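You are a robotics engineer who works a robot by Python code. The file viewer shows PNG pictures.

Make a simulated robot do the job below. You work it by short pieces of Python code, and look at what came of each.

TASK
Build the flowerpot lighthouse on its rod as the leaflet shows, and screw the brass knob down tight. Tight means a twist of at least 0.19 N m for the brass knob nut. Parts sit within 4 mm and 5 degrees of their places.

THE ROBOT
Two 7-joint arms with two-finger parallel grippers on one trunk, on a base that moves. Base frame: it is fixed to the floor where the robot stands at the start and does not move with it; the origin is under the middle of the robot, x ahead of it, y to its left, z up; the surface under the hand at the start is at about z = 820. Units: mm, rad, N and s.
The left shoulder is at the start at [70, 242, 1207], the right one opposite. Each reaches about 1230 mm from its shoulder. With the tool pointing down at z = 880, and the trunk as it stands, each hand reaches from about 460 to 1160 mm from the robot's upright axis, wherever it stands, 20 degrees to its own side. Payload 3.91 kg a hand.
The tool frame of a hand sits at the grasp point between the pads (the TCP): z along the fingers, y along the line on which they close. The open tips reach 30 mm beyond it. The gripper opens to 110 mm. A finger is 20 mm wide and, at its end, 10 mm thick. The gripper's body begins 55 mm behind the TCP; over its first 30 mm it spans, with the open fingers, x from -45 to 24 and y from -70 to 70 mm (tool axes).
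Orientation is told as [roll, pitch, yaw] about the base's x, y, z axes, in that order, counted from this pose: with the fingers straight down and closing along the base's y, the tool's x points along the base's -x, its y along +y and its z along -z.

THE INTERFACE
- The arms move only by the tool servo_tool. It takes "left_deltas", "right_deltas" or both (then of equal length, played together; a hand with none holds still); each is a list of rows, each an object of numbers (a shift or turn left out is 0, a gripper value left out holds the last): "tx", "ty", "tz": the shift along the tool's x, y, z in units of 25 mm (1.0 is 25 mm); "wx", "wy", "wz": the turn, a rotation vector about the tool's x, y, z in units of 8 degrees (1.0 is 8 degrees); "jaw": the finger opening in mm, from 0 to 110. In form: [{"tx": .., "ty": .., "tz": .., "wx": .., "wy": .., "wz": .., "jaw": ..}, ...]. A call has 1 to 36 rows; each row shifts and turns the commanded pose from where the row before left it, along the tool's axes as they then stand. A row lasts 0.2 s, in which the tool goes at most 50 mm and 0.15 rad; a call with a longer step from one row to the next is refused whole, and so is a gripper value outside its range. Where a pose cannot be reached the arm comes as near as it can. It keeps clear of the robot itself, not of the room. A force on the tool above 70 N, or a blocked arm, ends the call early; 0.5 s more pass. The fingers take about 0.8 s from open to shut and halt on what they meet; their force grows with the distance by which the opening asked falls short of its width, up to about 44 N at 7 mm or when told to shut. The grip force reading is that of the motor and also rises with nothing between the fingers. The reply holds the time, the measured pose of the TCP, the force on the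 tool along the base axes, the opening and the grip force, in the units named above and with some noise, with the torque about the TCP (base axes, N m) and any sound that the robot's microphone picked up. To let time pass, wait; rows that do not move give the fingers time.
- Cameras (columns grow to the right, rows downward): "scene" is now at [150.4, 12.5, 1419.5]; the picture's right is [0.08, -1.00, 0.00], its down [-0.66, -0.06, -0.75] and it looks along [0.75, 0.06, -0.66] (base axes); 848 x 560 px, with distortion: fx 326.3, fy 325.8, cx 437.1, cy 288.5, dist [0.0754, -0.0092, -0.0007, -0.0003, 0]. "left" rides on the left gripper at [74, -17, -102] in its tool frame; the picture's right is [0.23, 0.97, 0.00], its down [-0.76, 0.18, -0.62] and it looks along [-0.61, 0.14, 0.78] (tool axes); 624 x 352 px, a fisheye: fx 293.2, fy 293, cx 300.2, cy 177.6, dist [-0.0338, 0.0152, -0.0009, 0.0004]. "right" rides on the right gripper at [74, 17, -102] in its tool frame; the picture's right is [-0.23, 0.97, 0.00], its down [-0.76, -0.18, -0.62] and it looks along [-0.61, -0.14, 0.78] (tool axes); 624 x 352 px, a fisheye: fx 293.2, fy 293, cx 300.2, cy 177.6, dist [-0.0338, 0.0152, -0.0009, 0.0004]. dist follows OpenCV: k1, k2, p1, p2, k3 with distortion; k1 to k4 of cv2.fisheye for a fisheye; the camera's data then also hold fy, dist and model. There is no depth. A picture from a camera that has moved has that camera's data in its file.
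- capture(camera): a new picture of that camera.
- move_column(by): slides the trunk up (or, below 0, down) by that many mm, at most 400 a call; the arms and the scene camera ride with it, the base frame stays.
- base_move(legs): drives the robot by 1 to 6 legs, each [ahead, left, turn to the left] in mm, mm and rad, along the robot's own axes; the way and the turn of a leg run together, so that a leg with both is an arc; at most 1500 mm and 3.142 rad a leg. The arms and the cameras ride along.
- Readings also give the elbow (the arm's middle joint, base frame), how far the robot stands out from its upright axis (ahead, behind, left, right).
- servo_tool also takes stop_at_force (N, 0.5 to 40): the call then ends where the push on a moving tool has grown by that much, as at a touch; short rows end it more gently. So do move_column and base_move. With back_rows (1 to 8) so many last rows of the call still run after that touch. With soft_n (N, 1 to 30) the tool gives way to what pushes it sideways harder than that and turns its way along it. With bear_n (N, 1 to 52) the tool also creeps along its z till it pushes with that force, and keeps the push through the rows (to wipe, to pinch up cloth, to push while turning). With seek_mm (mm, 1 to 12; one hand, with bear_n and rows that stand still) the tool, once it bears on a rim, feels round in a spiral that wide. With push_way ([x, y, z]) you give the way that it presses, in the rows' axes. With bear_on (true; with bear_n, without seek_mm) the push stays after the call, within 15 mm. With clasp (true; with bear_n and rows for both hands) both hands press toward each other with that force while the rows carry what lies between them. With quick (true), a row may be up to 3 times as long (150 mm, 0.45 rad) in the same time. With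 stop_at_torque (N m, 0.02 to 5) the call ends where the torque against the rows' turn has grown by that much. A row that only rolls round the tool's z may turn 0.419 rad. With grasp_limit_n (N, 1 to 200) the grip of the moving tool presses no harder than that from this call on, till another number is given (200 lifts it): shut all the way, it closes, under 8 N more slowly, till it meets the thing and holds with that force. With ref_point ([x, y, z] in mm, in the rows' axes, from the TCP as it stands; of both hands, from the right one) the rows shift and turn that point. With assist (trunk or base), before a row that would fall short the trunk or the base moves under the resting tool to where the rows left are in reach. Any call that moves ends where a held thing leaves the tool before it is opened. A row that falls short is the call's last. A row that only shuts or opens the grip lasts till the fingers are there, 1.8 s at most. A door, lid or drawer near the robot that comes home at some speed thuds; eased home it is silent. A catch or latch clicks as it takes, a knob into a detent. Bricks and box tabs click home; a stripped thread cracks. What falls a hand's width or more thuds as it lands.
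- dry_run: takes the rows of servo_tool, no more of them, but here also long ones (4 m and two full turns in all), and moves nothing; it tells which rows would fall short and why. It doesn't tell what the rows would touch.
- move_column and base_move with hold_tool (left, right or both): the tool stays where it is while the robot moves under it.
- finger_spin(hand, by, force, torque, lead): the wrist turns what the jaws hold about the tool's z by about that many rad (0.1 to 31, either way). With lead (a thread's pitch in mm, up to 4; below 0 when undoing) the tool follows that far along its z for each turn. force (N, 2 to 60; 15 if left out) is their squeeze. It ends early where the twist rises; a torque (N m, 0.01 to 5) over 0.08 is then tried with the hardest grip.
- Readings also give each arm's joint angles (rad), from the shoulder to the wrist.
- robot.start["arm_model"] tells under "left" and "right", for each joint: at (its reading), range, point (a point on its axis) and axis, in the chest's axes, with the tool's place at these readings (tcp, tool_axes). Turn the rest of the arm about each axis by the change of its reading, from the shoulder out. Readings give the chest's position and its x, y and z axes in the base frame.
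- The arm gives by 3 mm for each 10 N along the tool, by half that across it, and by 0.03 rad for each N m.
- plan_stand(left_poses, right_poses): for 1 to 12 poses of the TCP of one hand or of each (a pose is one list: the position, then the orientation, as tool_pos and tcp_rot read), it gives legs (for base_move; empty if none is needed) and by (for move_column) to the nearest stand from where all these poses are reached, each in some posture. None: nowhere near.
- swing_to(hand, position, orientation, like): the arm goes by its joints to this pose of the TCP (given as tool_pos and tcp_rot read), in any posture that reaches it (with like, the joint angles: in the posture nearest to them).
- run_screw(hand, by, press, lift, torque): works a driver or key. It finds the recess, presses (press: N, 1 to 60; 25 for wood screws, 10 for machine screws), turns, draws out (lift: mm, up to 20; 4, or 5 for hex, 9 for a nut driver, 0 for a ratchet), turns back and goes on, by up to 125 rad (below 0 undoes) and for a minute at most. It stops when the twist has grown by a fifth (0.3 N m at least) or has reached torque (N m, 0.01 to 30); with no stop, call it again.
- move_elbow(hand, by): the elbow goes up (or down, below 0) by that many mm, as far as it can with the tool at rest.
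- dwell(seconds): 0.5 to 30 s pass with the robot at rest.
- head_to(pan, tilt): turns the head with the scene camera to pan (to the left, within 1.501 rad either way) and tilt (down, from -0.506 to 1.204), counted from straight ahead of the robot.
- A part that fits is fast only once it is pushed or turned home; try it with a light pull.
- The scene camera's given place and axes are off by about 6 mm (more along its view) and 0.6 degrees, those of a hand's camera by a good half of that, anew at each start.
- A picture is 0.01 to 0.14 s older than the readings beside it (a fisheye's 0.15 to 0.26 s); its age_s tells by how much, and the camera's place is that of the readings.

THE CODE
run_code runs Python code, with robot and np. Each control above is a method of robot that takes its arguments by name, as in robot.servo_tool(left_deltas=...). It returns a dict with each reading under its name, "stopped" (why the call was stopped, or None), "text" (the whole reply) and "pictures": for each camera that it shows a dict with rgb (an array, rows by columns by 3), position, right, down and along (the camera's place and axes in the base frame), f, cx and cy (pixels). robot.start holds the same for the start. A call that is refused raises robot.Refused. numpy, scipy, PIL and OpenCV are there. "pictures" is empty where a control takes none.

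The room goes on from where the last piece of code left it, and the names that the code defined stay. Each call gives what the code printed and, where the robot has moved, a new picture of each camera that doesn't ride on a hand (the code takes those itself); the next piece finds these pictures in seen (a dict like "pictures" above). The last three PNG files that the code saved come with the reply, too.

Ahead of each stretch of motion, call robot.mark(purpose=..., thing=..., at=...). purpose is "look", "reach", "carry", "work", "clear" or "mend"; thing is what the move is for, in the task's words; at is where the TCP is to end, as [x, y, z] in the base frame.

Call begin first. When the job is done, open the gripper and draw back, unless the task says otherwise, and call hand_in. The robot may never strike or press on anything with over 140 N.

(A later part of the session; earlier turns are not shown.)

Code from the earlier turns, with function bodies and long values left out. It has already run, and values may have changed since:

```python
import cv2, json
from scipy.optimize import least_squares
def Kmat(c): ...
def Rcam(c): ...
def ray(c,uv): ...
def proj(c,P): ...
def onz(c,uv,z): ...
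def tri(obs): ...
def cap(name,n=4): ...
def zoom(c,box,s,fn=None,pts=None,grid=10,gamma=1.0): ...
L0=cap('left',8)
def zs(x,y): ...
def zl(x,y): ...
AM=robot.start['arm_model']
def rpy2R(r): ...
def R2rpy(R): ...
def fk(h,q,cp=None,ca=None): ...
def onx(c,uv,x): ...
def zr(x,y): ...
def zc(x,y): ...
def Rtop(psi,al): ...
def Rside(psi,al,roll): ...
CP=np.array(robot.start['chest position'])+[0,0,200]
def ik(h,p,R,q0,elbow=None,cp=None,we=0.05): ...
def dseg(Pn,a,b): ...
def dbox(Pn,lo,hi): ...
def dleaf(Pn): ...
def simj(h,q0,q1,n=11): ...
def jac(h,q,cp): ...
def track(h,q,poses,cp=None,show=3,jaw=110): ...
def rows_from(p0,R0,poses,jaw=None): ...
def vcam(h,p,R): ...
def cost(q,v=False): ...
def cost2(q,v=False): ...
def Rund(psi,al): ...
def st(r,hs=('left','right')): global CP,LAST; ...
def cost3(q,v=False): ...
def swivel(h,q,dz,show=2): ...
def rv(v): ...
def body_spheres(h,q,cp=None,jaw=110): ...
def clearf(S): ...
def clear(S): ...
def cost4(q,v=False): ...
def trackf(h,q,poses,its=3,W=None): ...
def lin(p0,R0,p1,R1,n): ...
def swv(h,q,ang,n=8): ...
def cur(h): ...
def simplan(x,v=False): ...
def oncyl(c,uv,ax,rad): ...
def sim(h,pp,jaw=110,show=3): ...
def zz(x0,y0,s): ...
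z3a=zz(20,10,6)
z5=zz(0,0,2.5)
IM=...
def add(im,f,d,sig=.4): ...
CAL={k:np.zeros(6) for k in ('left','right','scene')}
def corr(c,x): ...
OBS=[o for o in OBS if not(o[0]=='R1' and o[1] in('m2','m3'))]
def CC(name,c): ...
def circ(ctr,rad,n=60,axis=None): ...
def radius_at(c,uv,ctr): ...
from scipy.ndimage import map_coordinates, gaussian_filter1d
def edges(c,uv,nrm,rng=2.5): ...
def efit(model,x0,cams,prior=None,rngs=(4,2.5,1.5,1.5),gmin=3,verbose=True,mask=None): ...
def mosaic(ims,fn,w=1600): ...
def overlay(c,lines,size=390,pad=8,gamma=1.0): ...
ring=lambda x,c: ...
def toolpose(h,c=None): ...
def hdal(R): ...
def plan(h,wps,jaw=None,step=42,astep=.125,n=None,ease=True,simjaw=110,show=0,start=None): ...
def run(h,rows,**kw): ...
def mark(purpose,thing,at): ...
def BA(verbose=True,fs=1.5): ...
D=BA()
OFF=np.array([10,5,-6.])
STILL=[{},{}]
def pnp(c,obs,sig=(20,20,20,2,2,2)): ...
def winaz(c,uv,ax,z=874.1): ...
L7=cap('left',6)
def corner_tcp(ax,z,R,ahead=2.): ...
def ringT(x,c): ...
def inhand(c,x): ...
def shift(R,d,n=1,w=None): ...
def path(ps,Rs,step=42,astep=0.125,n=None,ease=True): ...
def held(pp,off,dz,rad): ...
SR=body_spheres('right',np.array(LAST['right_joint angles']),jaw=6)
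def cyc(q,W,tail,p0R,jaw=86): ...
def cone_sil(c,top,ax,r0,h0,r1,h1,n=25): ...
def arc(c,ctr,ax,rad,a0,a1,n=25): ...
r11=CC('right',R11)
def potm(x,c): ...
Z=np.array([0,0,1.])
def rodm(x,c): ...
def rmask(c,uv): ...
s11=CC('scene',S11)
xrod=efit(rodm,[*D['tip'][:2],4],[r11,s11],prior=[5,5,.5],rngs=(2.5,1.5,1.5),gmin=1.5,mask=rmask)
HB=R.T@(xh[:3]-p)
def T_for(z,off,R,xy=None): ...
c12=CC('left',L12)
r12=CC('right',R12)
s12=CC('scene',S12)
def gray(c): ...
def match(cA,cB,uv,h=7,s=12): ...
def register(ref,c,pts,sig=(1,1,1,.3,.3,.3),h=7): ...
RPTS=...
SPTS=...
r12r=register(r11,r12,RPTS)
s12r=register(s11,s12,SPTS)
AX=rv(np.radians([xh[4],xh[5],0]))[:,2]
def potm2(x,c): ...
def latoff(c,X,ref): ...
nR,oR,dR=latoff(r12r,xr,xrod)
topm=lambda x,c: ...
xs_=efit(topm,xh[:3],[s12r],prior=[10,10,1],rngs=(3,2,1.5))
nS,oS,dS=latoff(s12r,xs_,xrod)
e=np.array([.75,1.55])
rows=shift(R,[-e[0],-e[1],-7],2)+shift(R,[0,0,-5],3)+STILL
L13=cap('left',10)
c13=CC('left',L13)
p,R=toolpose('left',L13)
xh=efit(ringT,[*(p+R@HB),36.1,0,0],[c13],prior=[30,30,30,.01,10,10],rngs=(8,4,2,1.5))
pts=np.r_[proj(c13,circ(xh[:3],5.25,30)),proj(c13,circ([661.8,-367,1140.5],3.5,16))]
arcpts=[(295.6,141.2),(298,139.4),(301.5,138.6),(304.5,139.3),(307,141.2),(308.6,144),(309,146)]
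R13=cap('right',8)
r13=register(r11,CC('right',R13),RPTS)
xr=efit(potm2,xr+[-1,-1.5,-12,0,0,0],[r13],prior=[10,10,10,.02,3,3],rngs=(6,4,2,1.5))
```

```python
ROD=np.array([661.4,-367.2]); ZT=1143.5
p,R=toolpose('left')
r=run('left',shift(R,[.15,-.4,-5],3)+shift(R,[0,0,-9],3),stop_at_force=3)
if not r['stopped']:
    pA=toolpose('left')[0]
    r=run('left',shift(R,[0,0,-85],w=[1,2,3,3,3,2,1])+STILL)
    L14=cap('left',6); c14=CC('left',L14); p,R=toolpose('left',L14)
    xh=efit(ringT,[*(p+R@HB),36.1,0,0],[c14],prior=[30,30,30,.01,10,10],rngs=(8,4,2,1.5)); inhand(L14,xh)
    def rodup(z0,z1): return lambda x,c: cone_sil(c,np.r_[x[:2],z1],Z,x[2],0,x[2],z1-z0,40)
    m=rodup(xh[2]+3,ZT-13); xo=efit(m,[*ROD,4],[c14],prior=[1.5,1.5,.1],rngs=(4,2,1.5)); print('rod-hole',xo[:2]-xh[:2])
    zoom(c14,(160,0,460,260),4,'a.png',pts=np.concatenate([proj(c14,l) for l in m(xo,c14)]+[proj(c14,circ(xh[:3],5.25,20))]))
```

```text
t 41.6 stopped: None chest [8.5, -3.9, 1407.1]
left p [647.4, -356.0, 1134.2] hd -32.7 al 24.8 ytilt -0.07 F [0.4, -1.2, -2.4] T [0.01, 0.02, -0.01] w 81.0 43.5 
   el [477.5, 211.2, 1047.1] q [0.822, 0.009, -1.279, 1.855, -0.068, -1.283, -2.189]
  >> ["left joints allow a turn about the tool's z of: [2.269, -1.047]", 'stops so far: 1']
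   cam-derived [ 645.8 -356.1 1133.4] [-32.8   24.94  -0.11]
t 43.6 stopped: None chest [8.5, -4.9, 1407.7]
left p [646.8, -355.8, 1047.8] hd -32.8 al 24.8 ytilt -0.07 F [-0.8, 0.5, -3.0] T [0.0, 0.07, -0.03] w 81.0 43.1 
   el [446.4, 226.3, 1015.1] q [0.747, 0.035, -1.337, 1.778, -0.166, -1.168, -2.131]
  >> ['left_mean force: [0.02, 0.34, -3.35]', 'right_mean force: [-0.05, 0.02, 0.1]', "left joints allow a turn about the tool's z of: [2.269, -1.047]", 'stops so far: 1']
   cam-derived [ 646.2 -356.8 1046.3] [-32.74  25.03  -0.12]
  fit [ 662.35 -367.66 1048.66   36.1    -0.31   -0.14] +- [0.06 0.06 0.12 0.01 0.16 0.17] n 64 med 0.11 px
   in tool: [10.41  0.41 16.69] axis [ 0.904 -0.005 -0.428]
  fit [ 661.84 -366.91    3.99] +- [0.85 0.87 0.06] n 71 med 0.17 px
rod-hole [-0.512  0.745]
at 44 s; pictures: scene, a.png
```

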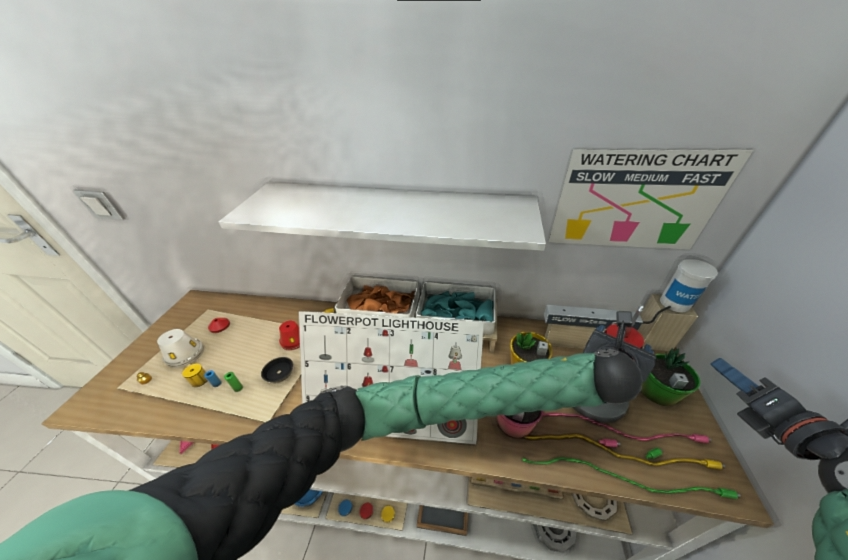

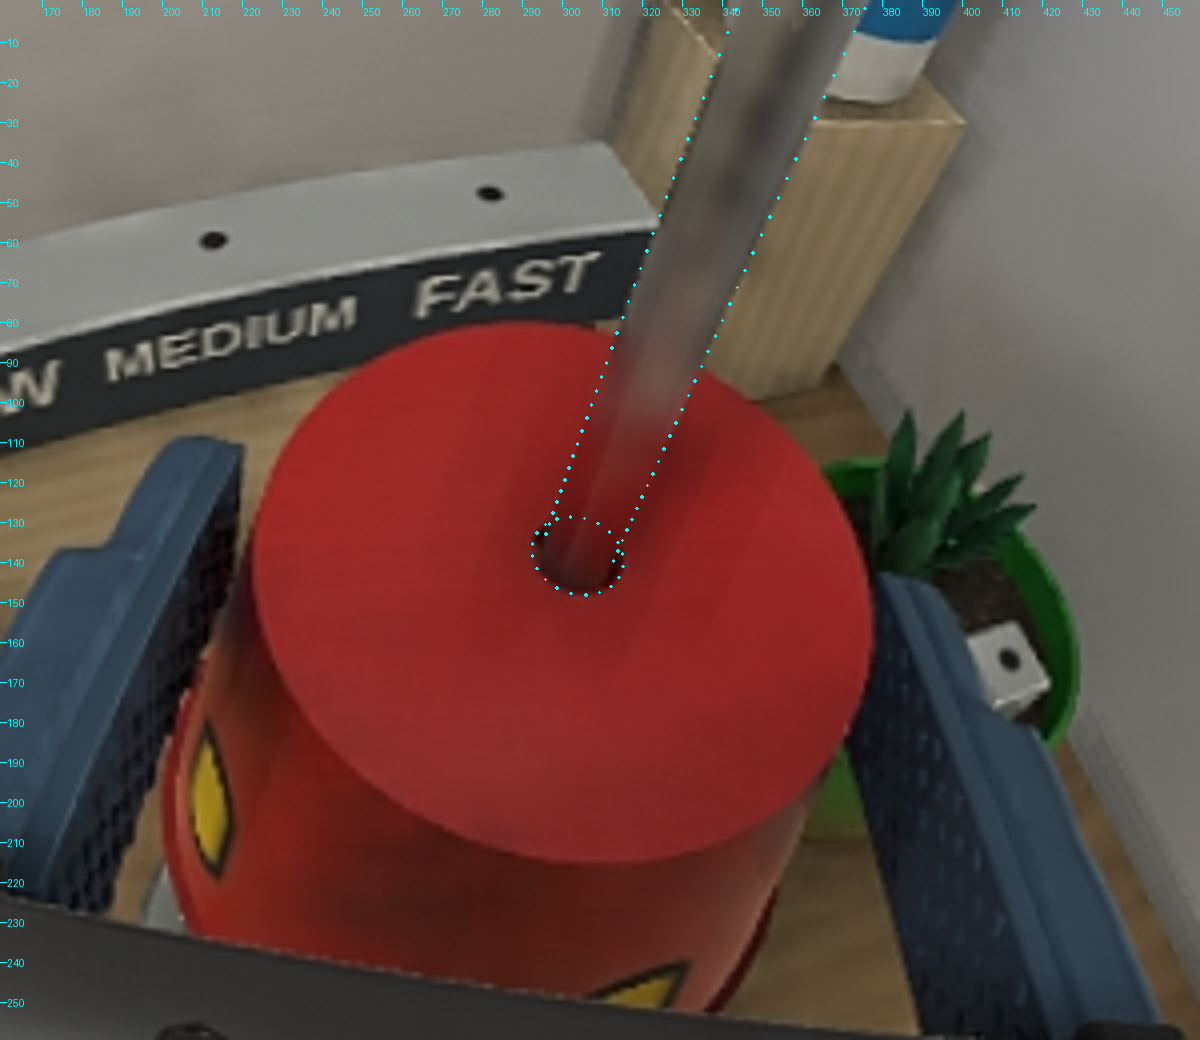

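```python
p,R=toolpose('left')
pp=[(p+np.array([-1.1,1.2,-112])*t,R) for t in np.linspace(0,1,6)[1:]]; sim('left',pp,jaw=82,show=0)
r=run('left',shift(R,[-1.1,1.2,-102],w=[1,2,3,3,3,3,2,1]))
if not r['stopped']:
    r=run('left',shift(R,[0,0,-18],10),stop_at_force=2.5)
    print(r['text'][-300:])
R15=cap('right',4); L15=cap('left',4)
mosaic([zoom(R15,(260,80,500,240),3.3),zoom(L15,(160,0,460,260),2.5)],'a.png')
```

```text
left min clear [rod leaf wall shelf table pink] [ 32.  60. 249. 178.  68.  23.] limit margin [1.81 0.44 1.17 0.76 2.57 0.87 0.89]
t 45.6 stopped: None chest [8.3, -4.8, 1407.9]
left p [645.2, -355.6, 948.4] hd -32.8 al 24.7 ytilt -0.07 F [1.7, 0.3, -3.2] T [0.03, 0.01, 0.02] w 80.9 42.6 
   el [410.2, 232.6, 987.2] q [0.667, 0.049, -1.382, 1.66, -0.286, -1.03, -2.053]
  >> ["left joints allow a turn about the tool's z of: [2.269, -1.047]", 'stops so far: 1']
   cam-derived [ 645.5 -357.6  946.7] [-32.84  24.83  -0.09]
t 48.1 stopped: stopped in row 10 (left hand): the force on the tool changed by as much as was asked; the commanded pose now lies on the row's line, as far along as the tool got chest [8.0, -4.8, 1407.9]
left p [645.9, -356.0, 932.2] hd -32.6 al 24.6 ytilt -0.29 F [-0.8, -0.9, -0.8] T [0.07, -0.09, 0.03] w 80.9 42.8 
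   el [406.7, 232.9, 985.1] q [0.658, 0.049, -1.391, 1.635, -0.305, -1.009, -2.039]
  >> ["left joints allow a turn about the tool's z of: [2.269, -1.047]", 'stops so far: 1']
   cam-derived [ 645.9 -357.4  931.2] [-32.79  24.79  -0.35]
-4.8, 1407.9]
chest axes: [[1.0, 0.0, -0.0054], [0.0, 1.0, 0.0032], [0.0054, -0.0032, 1.0]]
head pan, tilt: [0.084, 0.716]
stops so far: 1
stopped in row 10 (left hand): the force on the tool changed by as much as was asked; the commanded pose now lies on the row's line, as far along as the tool got
at 48 s; pictures: scene, a.png
```

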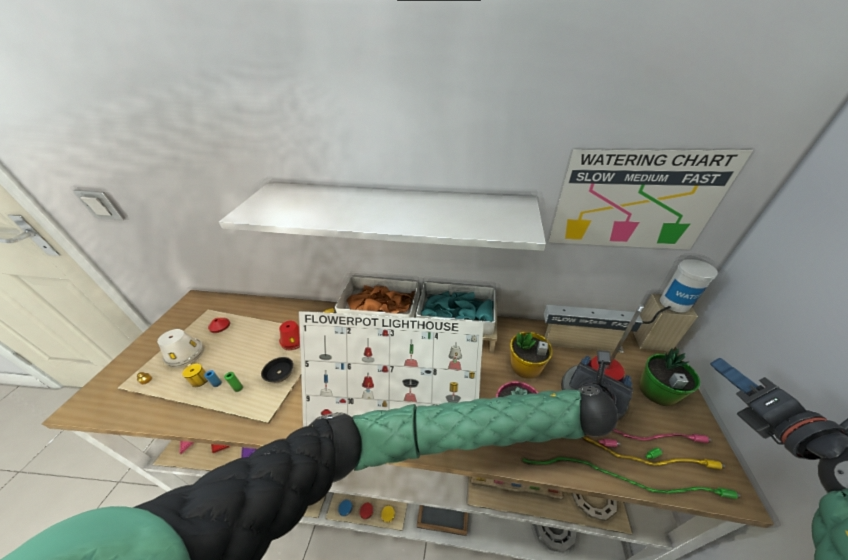

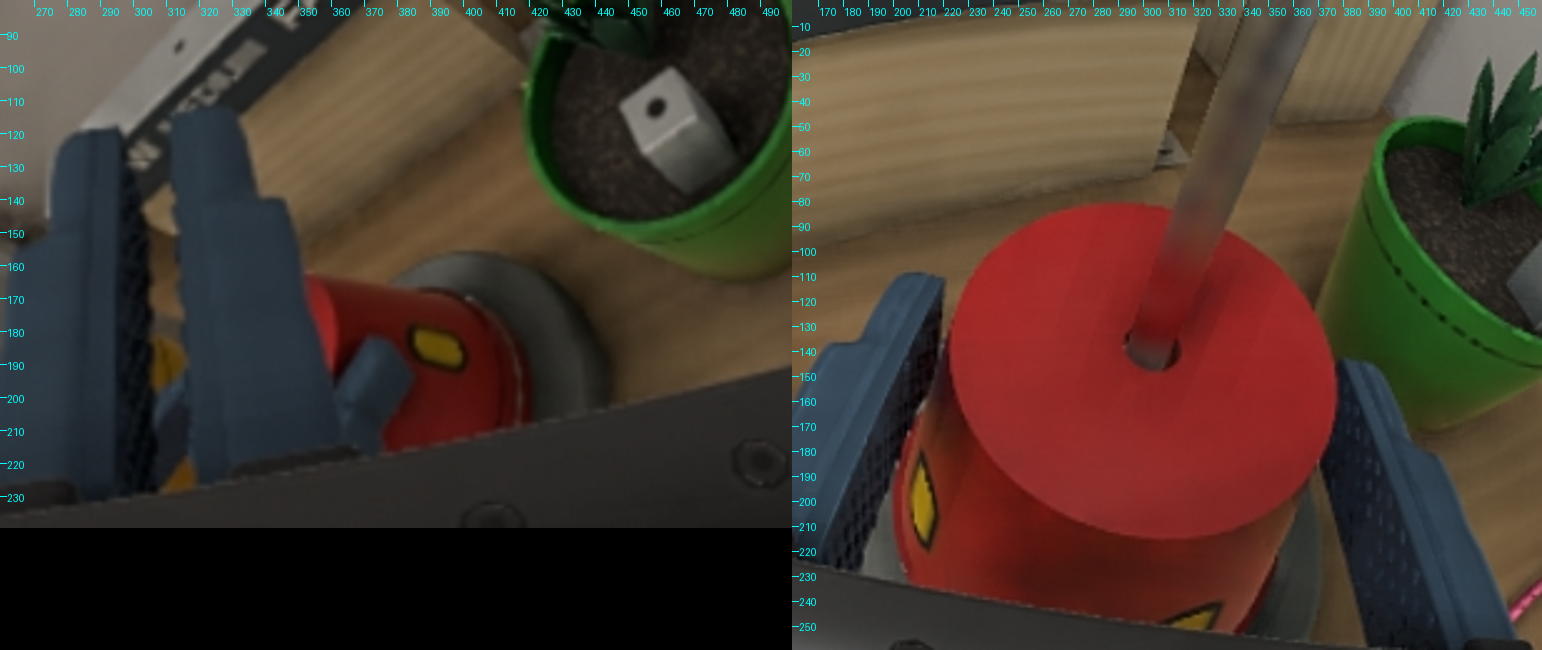

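```python
def fwd(R):
    f=R[:,2].copy(); f[2]=0; return f/np.linalg.norm(f)
def back_wps(p,R,dest,Rd,al=30,zc=1175,out=55):
    f=fwd(R)
    w=[(p-f*out+[0,0,20],R)]
    z1=max(p[2]+40,1120)
    w+=[((600,-215,max(z1,p[2]+25)),Rtop(-33,al)),((630,-20,zc),Rtop(-28,al)),((635,200,zc+5),Rtop(-12,al)),((620,420,zc-25),Rtop(8,al)),(dest,Rd)]
    return w
def carry_wps(p,R,dest,Rd,al=30,zc=1200,h0=12):
    return [(p+[0,0,60],R),((p[0]*.3+635*.7,p[1]*.6+420*.4,1095),Rtop(h0,al)),((640,400,zc-8),Rtop(6,al)),((642,150,zc+8),Rtop(-25,al)),((640,-200,max(zc+8,dest[2]+20)),Rtop(-33,al)),(dest,Rd)]
def simq(q,start,W,jaw=60,step=46):
    pp=path([start[0]]+[w[0] for w in W],[start[1]]+[w[1] for w in W],step=step)
    Q=trackf('left',q,[(a-OFF,b) for a,b in pp]); M=[];dR=[]
    for q in Q:
        S=body_spheres('left',q,jaw=jaw); M.append(clearf(S)); dR.append((np.linalg.norm(S[:,None,:3]-SR[None,:,:3],axis=2)-S[:,None,3]-SR[None,:,3]).min())
    rg=np.array(AM['left']['range'])
    print(len(pp),'rows; elbow',fk('left',Q[-1],CP)[2][3].round(),Q[-1].round(2),np.min(M,0).round(),'right',round(min(dR)),'lim',np.minimum(Q-rg[:,0],rg[:,1]-Q).min(0).round(2),'q2max %.2f q6min %.2f'%(Q[:,1].max(),np.abs(Q[:,5]).min()))
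    return Q[-1]
p,R=toolpose('left'); qL=np.array(LAST['left_joint angles'])
Rg=Rtop(12,30); Gg=np.array([609.6,578.3,866.]); Tg=Gg-15*Rg[:,2]; pre=Tg-Rg[:,2]*25+[0,0,45]
Wb=back_wps(p,R,pre,Rg)
q=simq(qL,(p,R),Wb); q=simq(q,(pre,Rg),[(Tg,Rg)]); Rr=Rtop(-33,30); dest=np.r_[ROD,1205]-15*Rr[:,2]
q=simq(q,(Tg,Rg),carry_wps(Tg,Rg,dest,Rr)); q=simq(q,(dest,Rr),[(dest-[0,0,225],Rr)])
```

```text
29 rows; elbow [  98.  771. 1347.] [ 0.13  1.51 -0.95  2.09 -0.41 -0.79 -1.16] [ 19.  45. 263.  84.  61.  20.] right 129 lim [1.28 0.46 1.16 0.04 2.45 0.6  0.76] q2max 1.58 q6min 0.79
4 rows; elbow [ 106.  760. 1288.] [ 0.14  1.39 -0.96  1.97 -0.46 -0.75 -1.17] [846. 108. 891. 262.  24. 571.] right 430 lim [1.28 1.08 1.61 0.44 2.41 1.22 1.83] q2max 1.49 q6min 0.75
29 rows; elbow [ 512.  179. 1104.] [ 0.95 -0.04 -1.23  1.87  0.13 -1.44 -2.22] [ 44.  39. 257.  54.  36. 196.] right 107 lim [1.29 0.36 1.34 0.05 2.4  0.52 0.67] q2max 1.57 q6min 0.76
8 rows; elbow [ 443.  216. 1018.] [ 0.75  0.04 -1.39  1.7  -0.1  -1.14 -2.1 ] [ 21.  42. 257. 123. 102.  65.] right 63 lim [1.9  0.37 1.18 0.64 2.74 0.58 0.78] q2max 0.04 q6min 1.14
at 48 s; pictures: none, as the robot has not moved
```

```python
def boxpts(lo,hi,st_=8):
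    g=[np.linspace(a,b,max(2,int((b-a)/st_)+1)) for a,b in zip(lo,hi)]; X=np.array(np.meshgrid(*g)).reshape(3,-1).T
    return X[((X==lo)|(X==hi)).any(1)]
BODY=np.r_[boxpts((-30,-72,-115),(24,72,-55)),boxpts((-47,-45,-115),(-30,45,-55)),boxpts((55,-35,-135),(100,2,-88)),boxpts((-45,-45,-160),(45,45,-115),15)]
def handpts(jaw):
    F=np.r_[boxpts((-10,jaw/2,0),(10,jaw/2+10,30),5),boxpts((-11,jaw/2,-55),(11,jaw/2+15,0),6)]
    return np.r_[F,F*[1,-1,1]]
# upright frusta: x,y,z0,r0,z1,r1
OBJ={'big':None,'white':(712.3,789.5,823,48,902,30),'small':(779.8,500.8,823,40,890,24),'green':(609.7,578.3,823,11,887,11),'blue':(621.4,642.8,823,11,872,11),
     'lantern':(630,693,823,22,872,22),'saucer':(662.5,493.7,823,41,848,41),'roof':(824.2,756.2,823,30,852,12),'knob':(625,838,823,14,860,14)}
TOWER={'rod':(*ROD,838,4,ZT,4),'t_big':(*ROD,838,55,934,36),'pinkpot':(570,-158,820,58,925,58),'yellowpot':(738,-198,820,58,935,58),'greenpot':(680,-530,820,58,960,58)}
def dfr(X,o):
    x,y,z0,r0,z1,r1=o; rad=np.hypot(X[:,0]-x,X[:,1]-y); zc=np.clip(X[:,2],z0,z1); dr=rad-(r0+(r1-r0)*(zc-z0)/(z1-z0)); dz=np.abs(X[:,2]-zc)
    return np.where((dr<0)&(dz==0),np.maximum(dr,X[:,2]-z1),np.hypot(np.maximum(dr,0),dz)).min()
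def fine(pp,jaws,start=None,skip=(),extra=None):
    out={}; P_=([start] if start else [])+list(pp); J=list(np.broadcast_to(jaws,len(pp))); J=([J[0]] if start else [])+J
    for i in range(len(P_)-1):
        for (p,R) in lin(*P_[i],*P_[i+1],3):
            X=np.r_[BODY,handpts(J[i+1])]
            if extra is not None: X=np.r_[X,extra]
            X=X@R.T+p
            for k,o in {**OBJ,**TOWER}.items():
                if o is None or k in skip: continue
                out[k]=min(out.get(k,1e9),dfr(X,o))
            out['board']=min(out.get('board',1e9),X[:,2].min()-823.5); out['leaf']=min(out.get('leaf',1e9),dleaf(X).min()); out['shelf']=min(out.get('shelf',1e9),dbox(X,(742,-185,1225),(970,545,1255)).min())
    print('fine',{k:round(float(v),1) for k,v in out.items() if v<60})
jf=lambda a,b,i0=8,i1=16:(lambda i,n,p: float(np.interp(i,[i0,i1],[a,b])))
rows=plan('left',Wb,step=46,jaw=jf(102,45)); fine(plan.pp,[r_['jaw'] for r_ in rows],start=(p,R)); t=robot.dry_run(left_deltas=rows)['text']; print(t,len(rows))
assert 'every row' in t
mark('clear','big red flowerpot',p-fwd(R)*55+[0,0,20])
r=run('left',[{'jaw':102.}])
```

```text
left min clear [rod leaf wall shelf table pink] [ 45.  31. 242.  75.  61.  19.] limit margin [1.29 0.46 1.16 0.05 2.45 0.61 0.76]
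fine {'green': 25.5, 'blue': 51.0, 'rod': 44.9, 't_big': 9.7, 'pinkpot': 29.7, 'yellowpot': 58.0, 'greenpot': 56.8, 'leaf': 42.6}
every row is in reach 29
t 48.7 stopped: None chest [8.0, -5.1, 1407.9]
left p [646.0, -356.1, 932.7] hd -32.9 al 25.2 ytilt -0.00 F [-0.4, -0.2, 0.2] T [0.0, -0.02, 0.02] w 102.1 0.0 
   el [406.9, 234.5, 985.0] q [0.66, 0.047, -1.389, 1.635, -0.291, -1.012, -2.042]
  >> ['left_mean force: [0.08, -0.09, -0.77]', 'right_mean force: [-0.12, -0.01, -0.38]', "left joints allow a turn about the tool's z of: [2.269, -1.047]", 'stops so far: 1']
   cam-derived [ 644.7 -356.4  932.4] [-32.79  25.21  -0.06]
at 49 s; pictures: scene
```

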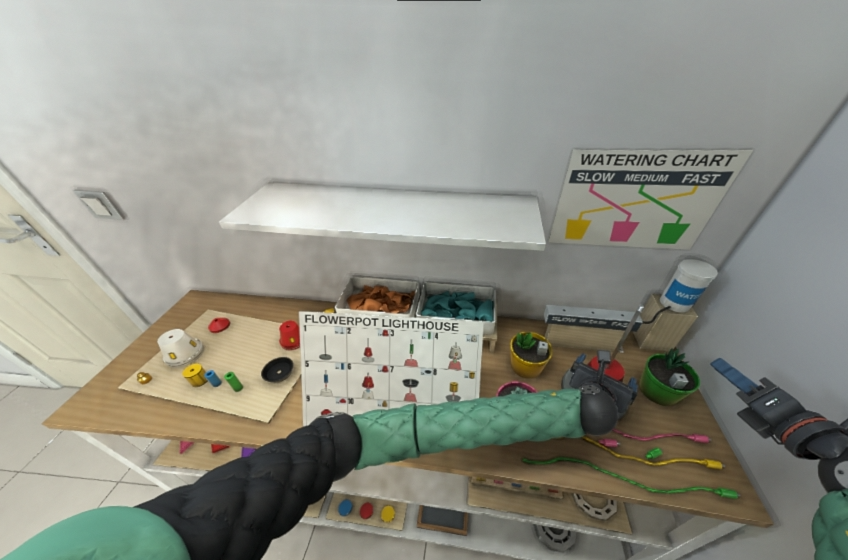

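```python
L16=cap('left',4)
p,R=toolpose('left'); Wb=back_wps(p,R,pre,Rg); Wb[1]=((596,-222,1132),Wb[1][1]); Wb[2]=((628,-30,1183),Wb[2][1])
rows=plan('left',Wb,step=46,jaw=jf(102,45)); fine(plan.pp,[r_['jaw'] for r_ in rows],start=(p,R))
mark('reach','green spacer tube',Tg)
r=run('left',rows+STILL)
L17=cap('left',6); c17=CC('left',L17); R17=cap('right',8); S17=cap('scene',8)
xg=efit(ring,[609.7,578.3,886.5,11],[c17,CC('left',L0)],prior=[5,5,5,1],rngs=(5,3,1.5))
zoom(c17,(0,0,624,352),2.5,'a.png',pts=proj(c17,ring(xg,c17)[0]),grid=20)
c16=CC('left',L16); x=efit(ringT,[*ROD,934,36.1,0,0],[c16],prior=[30,30,30,.01,10,10],rngs=(8,4,2,1.5)); print(winaz(c16,(211.5,199.5),x,x[2]-44.5))
zoom(c16,(160,0,460,260),3,'b.png')
```

```text
left min clear [rod leaf wall shelf table pink] [ 44.  30. 241.  72.  61.  20.] limit margin [1.26 0.46 1.16 0.05 2.45 0.58 0.76]
fine {'green': 25.5, 'blue': 51.0, 'rod': 45.5, 't_big': 10.1, 'pinkpot': 30.2, 'greenpot': 58.1, 'leaf': 43.5}
t 55.9 stopped: None chest [4.1, 3.7, 1407.1]
left p [577.6, 571.5, 927.1] hd 11.7 al 29.8 ytilt 0.23 F [-0.1, 0.2, 0.7] T [0.01, -0.02, -0.03] w 44.7 0.0 
   el [100.8, 778.7, 1334.6] q [0.131, 1.482, -0.939, 2.08, -0.41, -0.798, -1.171]
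  >> ['left_mean force: [0.08, 0.05, -0.08]', 'right_mean force: [-0.19, 0.07, 0.07]', "left joints allow a turn about the tool's z of: [1.745, -6.283]", 'stops so far: 1']
   cam-derived [577.2 570.9 926.7] [11.87 29.82  0.24]
  fit [609.42 576.82 889.98  10.86] +- [0.15 0.05 0.3  0.04] n 99 med 0.19 px
  fit [ 660.62 -367.14  934.18   36.1    -0.18    0.11] +- [0.05 0.06 0.12 0.01 0.15 0.16] n 64 med 0.09 px
(np.float64(83.3), np.float64(44.9))
at 56 s; pictures: scene, a.png, b.png
```

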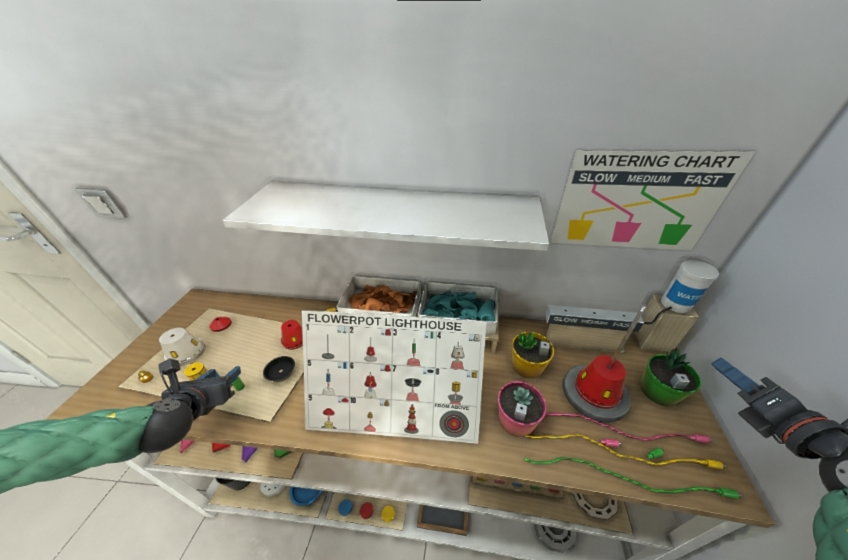

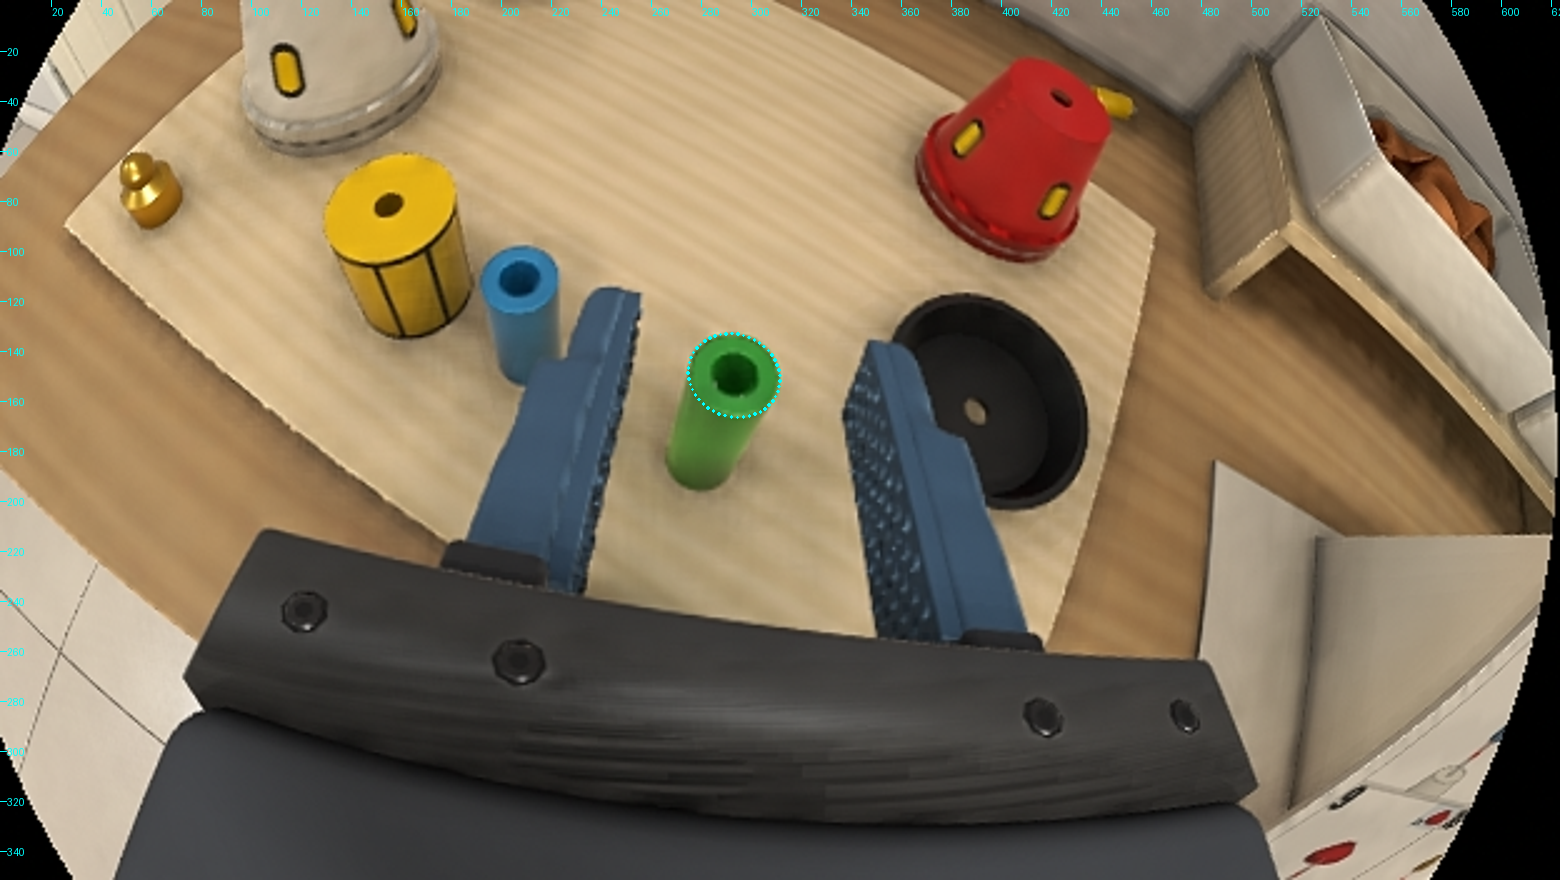

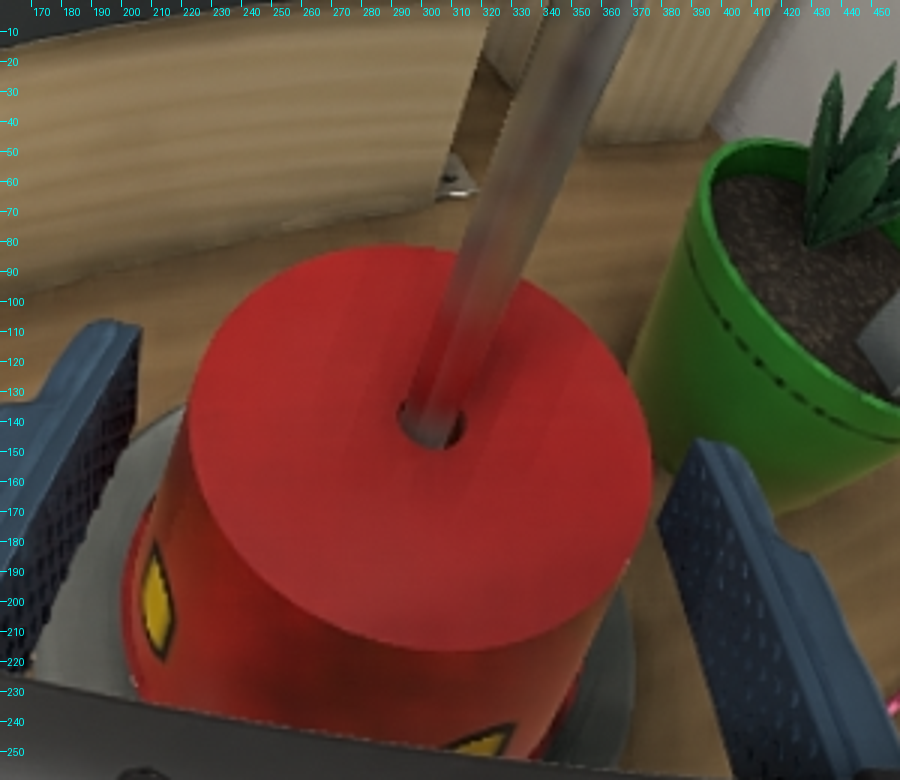

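```python
IM['L17']=('left',L17); IM['L7']=('left',L7)
add('L17',z5,dict(green=(734,375),blue=(519,279),lantern=(389,205),small=(1062,98),saucer=(975,411),cFL=(65,225),cBR=(1155,232),whiteA=(288,71),smallA=(1055,201),smallB=(968,139),knob=(137,170)))
add('L7',z5,dict(roof=(405,251),white=(102,469),cBL=(360,108),knob=(41,671)))
add('L3',z3a,dict(knob=(229,1088)),.8); add('L0',zl,dict(knob=(1305,441)),.8); add('S0',zs,dict(knob=(207,549)),.8)
OBS=[o for o in OBS if o[1]!='noz']
CAL_old={k:v.copy() for k,v in CAL.items()}
D2=BA(); print({k:D2[k].round(1).tolist() for k in D2 if k in('green','blue','lantern','small','white','saucer','roof','knob','cFL','whiteA','whiteB','smallA','smallB')})
CAL_new={k:v.copy() for k,v in CAL.items()}; CAL.update(CAL_old)
def tubem(x,c):
    ax=rv(np.radians([x[5],x[6],0]))[:,2]
    return [circ(x[:3],x[3],40,rv(np.radians([x[5],x[6],0]))),arc(c,x[:3]-x[4]*ax,ax,x[3],-80,80)]+cone_sil(c,x[:3],ax,x[3],4,x[3],x[4]-3,20)
xg=efit(tubem,[*D2['green'],11,63,0,0],[c17,CC('left',L0)],prior=[5,5,5,1,5,.01,.01],rngs=(4,3,1.5))
r17=register(r11,CC('right',R17),RPTS); s17=register(s11,CC('scene',S17),SPTS[:-1])
def rodm2(z0): return lambda x,c: cone_sil(c,np.r_[x[:2],1142.],Z,x[2],15,x[2],1142-z0,60)
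x=efit(rodm2(950),xrod,[r17,s17],prior=[5,5,.5],rngs=(2.5,1.5,1.5),gmin=1.5,mask=rmask);x0_=efit(rodm2(950),xrod,[r11,s11],prior=[5,5,.5],rngs=(2.5,1.5,1.5),gmin=1.5,mask=rmask)
overlay(c17,tubem(xg,c17),700).save('a.png')
```

```text
L0 [ 0.38  0.08 -0.13 -0.03  0.05 -0.01] {'cBR': (-0.8, 0.2)} rms 0.20
L17 [-1.19  0.38 -0.01 -0.02 -0.11  0.01] {} rms 0.13
L2 [ 0.17 -1.34  2.46  0.11  0.17  0.05] {} rms 0.20
L3 [-0.09 -0.07 -0.79 -0.29  0.38 -1.12] {'knob': (-1.0, 0.5)} rms 0.28
L4 [-1.58  1.3  -4.67 -0.21  0.14  0.07] {} rms 0.20
L5 [ 0.85  0.04 -0.24  0.06 -0.04  0.02] {} rms 0.17
L7 [ 0.44 -0.14  0.25  0.03  0.04  0.01] {} rms 0.13
R0 [-0.19 -0.53 -0.27  0.07 -0.09  0.03] {} rms 0.09
R1 [ 0.02  0.61  0.3  -0.08  0.06 -0.01] {'yc': (0.4, 1.2)} rms 0.38
R2 [ 0.08 -0.03 -0.02 -0.07  0.08 -0.05] {} rms 0.26
R5 [-0.19 -0.02  0.32 -0.06 -0.01 -0.04] {} rms 0.16
S0 [ 0.04 -0.03  0.08 -0.01  0.01  0.01] {} rms 0.16
S1 [ 0.03 -0.   -0.03  0.01 -0.01  0.01] {} rms 0.08
fingers [[0.6, -1.1], [0.2, 0.7], [-0.7, -0.9], [-1.7, 0.4]]
left [ 0.906 -4.703  3.474 -0.139  0.034 -0.006] +- [0.47 0.55 1.07 0.13 0.1  0.13]
right [-2.281  0.583  1.707 -0.35  -0.033  0.028] +- [1.53 1.09 2.09 0.14 0.15 0.12]
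scene [ 2.1   -1.154  7.043 -0.155  0.116  0.57 ] +- [1.97 2.   2.24 0.15 0.13 0.12]
{'blue': [621.6, 642.2, 871.6], 'cFL': [599.9, 889.5, 823.2], 'green': [610.2, 578.1, 885.8], 'knob': [624.6, 832.9, 849.3], 'lantern': [630.3, 692.3, 871.7], 'roof': [824.1, 755.9, 851.7], 'saucer': [663.4, 493.4, 829.4], 'small': [779.8, 500.4, 889.0], 'smallA': [753.2, 485.6, 858.9], 'smallB': [764.8, 526.9, 858.5], 'white': [712.1, 788.8, 902.1], 'whiteA': [676.6, 778.7, 866.0], 'whiteB': [721.3, 753.4, 865.1]}
  fit [609.42 576.82 890.26  10.64  59.09   0.    -0.  ] +- [0.12 0.04 0.24 0.04 0.31 0.01 0.01] n 217 med 0.27 px
reg n 9 pnp [-0.89  0.47 -0.76 -0.09  0.09 -0.03] rms 0.09
reg n 9 pnp [-0.13  0.13 -0.21 -0.01 -0.01 -0.02] rms 0.12
  fit [ 662.3  -366.12    3.9 ] +- [0.07 0.06 0.05] n 162 med 0.15 px
  fit [ 662.22 -366.05    3.86] +- [0.07 0.06 0.05] n 163 med 0.13 px
at 56 s; pictures: a.png
```

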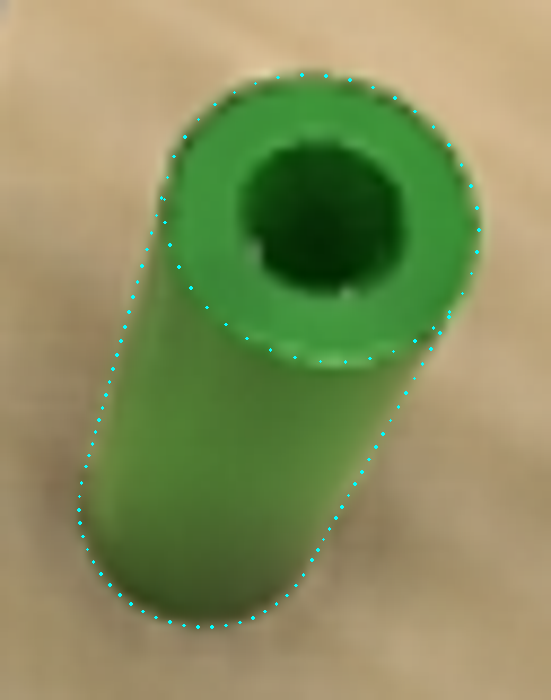

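```python
D.update({k:D2[k] for k in ('green','blue','lantern','small','white','saucer','roof','knob','whiteA','whiteB','smallA','smallB','cFL')}); OBJ['knob']=(624.6,832.9,823,14,856,14)
xg=efit(ring,[*D['green'],11],[c17],prior=[5,5,.3,1],rngs=(4,3,1.5))
Gg=np.r_[xg[:2],866.]; Tg=Gg-15*Rg[:,2]
rows=plan('left',[(Tg-Rg[:,2]*10+[0,0,12],Rg),(Tg,Rg)],step=22,ease=2,simjaw=45); fine(plan.pp,45)
mark('reach','green spacer tube',Tg)
r=run('left',rows+[{}])
r=run('left',[{'jaw':0.}],grasp_limit_n=30)
L18=cap('left',6); c18=CC('left',L18)
xg=efit(tubem,[*Gg[:2],886,11,61,0,0],[c18],prior=[5,5,.5,1,3,3,3],rngs=(5,3,1.5),mask=lambda c,uv:uv[:,1]<235)
p,R=toolpose('left',L18); print('in tool',R.T@(xg[:3]-p))
zoom(c18,(220,80,400,260),5,'a.png',pts=np.concatenate([proj(c18,l) for l in tubem(xg,c18)]))
```

```text
fit [611.71 576.74 885.77  11.11] +- [0.17 0.05 0.3  0.05] n 51 med 0.19 px
left min clear [rod leaf wall shelf table pink] [847. 108. 898. 264.  23. 573.] limit margin [1.28 1.1  1.62 0.44 2.42 1.21 1.8 ]
fine {'green': 9.5, 'blue': 19.6, 'lantern': 59.1, 'saucer': 23.1, 'board': 26.3}
t 57.3 stopped: None chest [4.3, 3.7, 1407.1]
left p [599.8, 573.5, 873.1] hd 11.7 al 29.8 ytilt 0.23 F [-0.5, 0.6, -0.2] T [0.03, 0.0, 0.02] w 44.7 0.1 
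   el [110.3, 766.5, 1274.7] q [0.138, 1.372, -0.941, 1.963, -0.447, -0.757, -1.196]
  >> ["left joints allow a turn about the tool's z of: [1.92, -6.283]", 'stops so far: 1']
   cam-derived [599.  572.4 872.5] [11.98 29.86  0.28]
t 58.6 stopped: None chest [4.4, 4.2, 1407.1]
left p [600.4, 574.2, 873.5] hd 12.1 al 30.0 ytilt -0.00 F [0.0, 3.8, 0.2] T [0.17, 0.04, 0.06] w 20.4 29.2 
   el [110.0, 767.2, 1280.6] q [0.141, 1.374, -0.941, 1.963, -0.435, -0.759, -1.208]
  >> ['left_mean force: [-0.41, 1.32, 0.06]', 'right_mean force: [0.1, -0.06, 0.15]', "left joints allow a turn about the tool's z of: [1.92, -6.283]", 'stops so far: 1']
   cam-derived [600.1 573.  874.3] [11.99 30.19 -0.05]
  fit [612.03 574.98 885.99  11.36  50.71   1.36   3.12] +- [0.29 0.05 0.5  0.06 0.86 0.12 0.34] n 105 med 0.23 px
in tool [16.224  0.502  4.558]
at 59 s; pictures: scene, a.png
```

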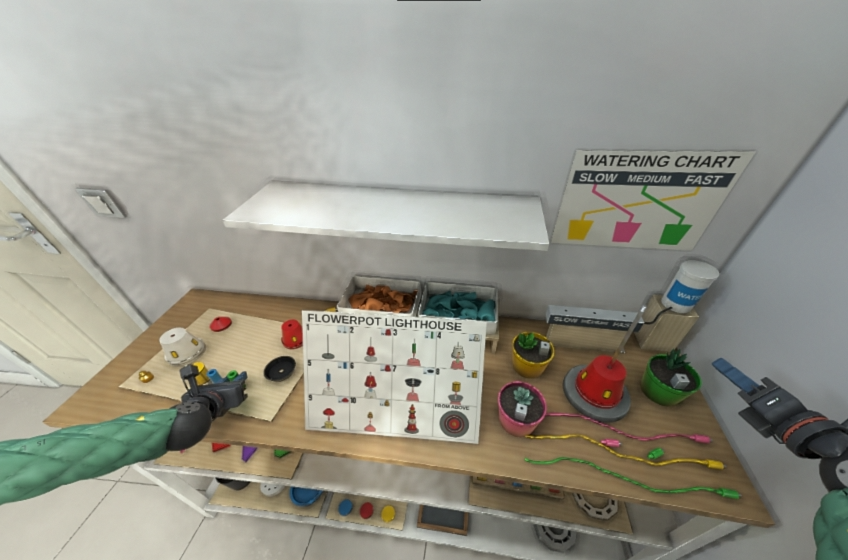

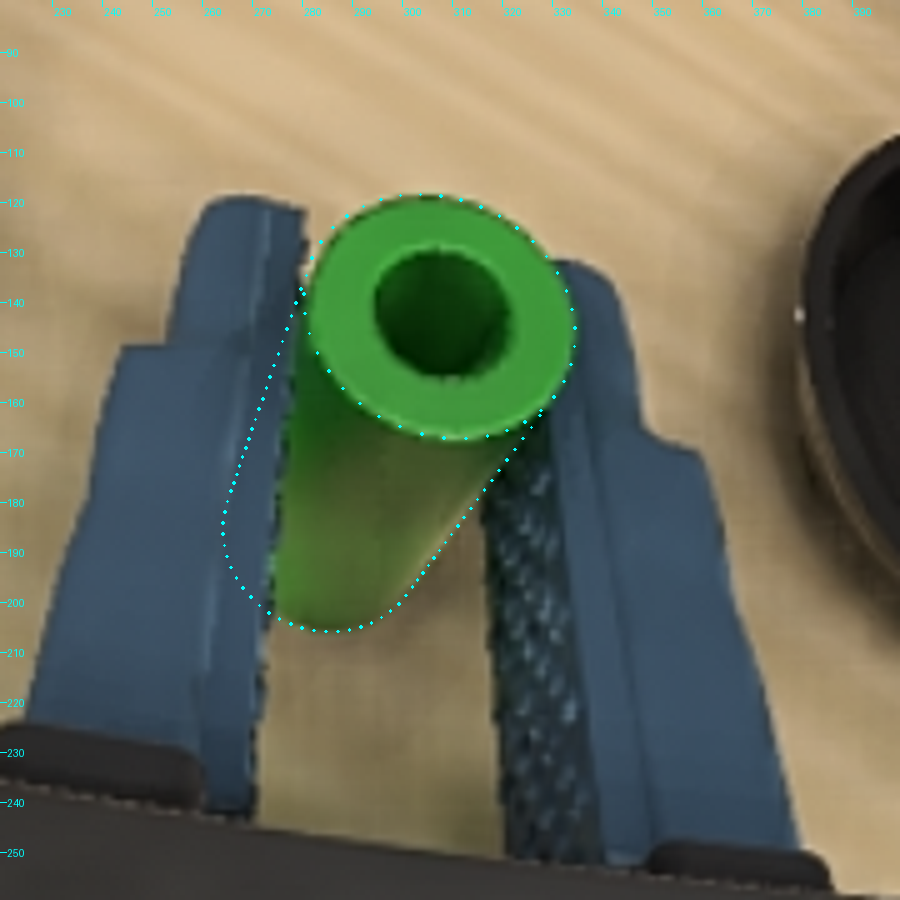

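```python
p,R=toolpose('left',L18); HT=R.T@(xg[:3]-p)
Rr=Rtop(-33,30); dest=T_for(ZT+62+16,HT,Rr)
W=carry_wps(p,R,dest,Rr,zc=1192); rows=plan('left',W,step=46,simjaw=22); 
ex=np.concatenate([(circ([0,0,-h],11,12))@R+HT for h in (0,30,62)])
fine(plan.pp,22,start=(p,R),skip=('green',),extra=ex); t=robot.dry_run(left_deltas=rows)['text']; print(t,len(rows),plan.Q[:,1].max()); assert 'every row' in t
mark('carry','green spacer tube',T_for(996,HT,Rr))
r=run('left',rows+STILL); OBJ['green']=None
L19=cap('left',8); c19=CC('left',L19); R19=cap('right',10); r19=register(r11,CC('right',R19),RPTS)
mosaic([zoom(c19,(220,80,400,260),4.4),zoom(r19,(70,70,230,170),5)],'a.png')
```

```text
left min clear [rod leaf wall shelf table pink] [ 35.  42. 274.  63.  36. 198.] limit margin [1.3  0.36 1.34 0.07 2.42 0.54 0.67]
fine {'blue': 32.1, 'saucer': 33.1, 'rod': 17.1, 'board': 4.3, 'leaf': 48.3}
every row is in reach 28 1.547926708451363
t 65.5 stopped: None chest [8.9, -4.0, 1408.2]
left p [651.9, -358.0, 1210.1] hd -32.9 al 29.9 ytilt 0.20 F [0.4, -0.4, 0.4] T [-0.02, 0.02, -0.01] w 20.3 29.2 
   el [517.8, 195.3, 1107.5] q [0.956, -0.023, -1.243, 1.878, 0.131, -1.426, -2.199]
  >> ['left_mean force: [0.14, -0.03, -0.39]', 'right_mean force: [-0.04, -0.35, 0.07]', "left joints allow a turn about the tool's z of: [2.269, -1.047]", 'stops so far: 1']
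   cam-derived [ 650.1 -356.8 1209.6] [-32.83  29.9    0.23]
reg n 9 pnp [-0.77 -0.24 -0.76  0.09 -0.07  0.02] rms 0.07
at 66 s; pictures: scene, a.png
```

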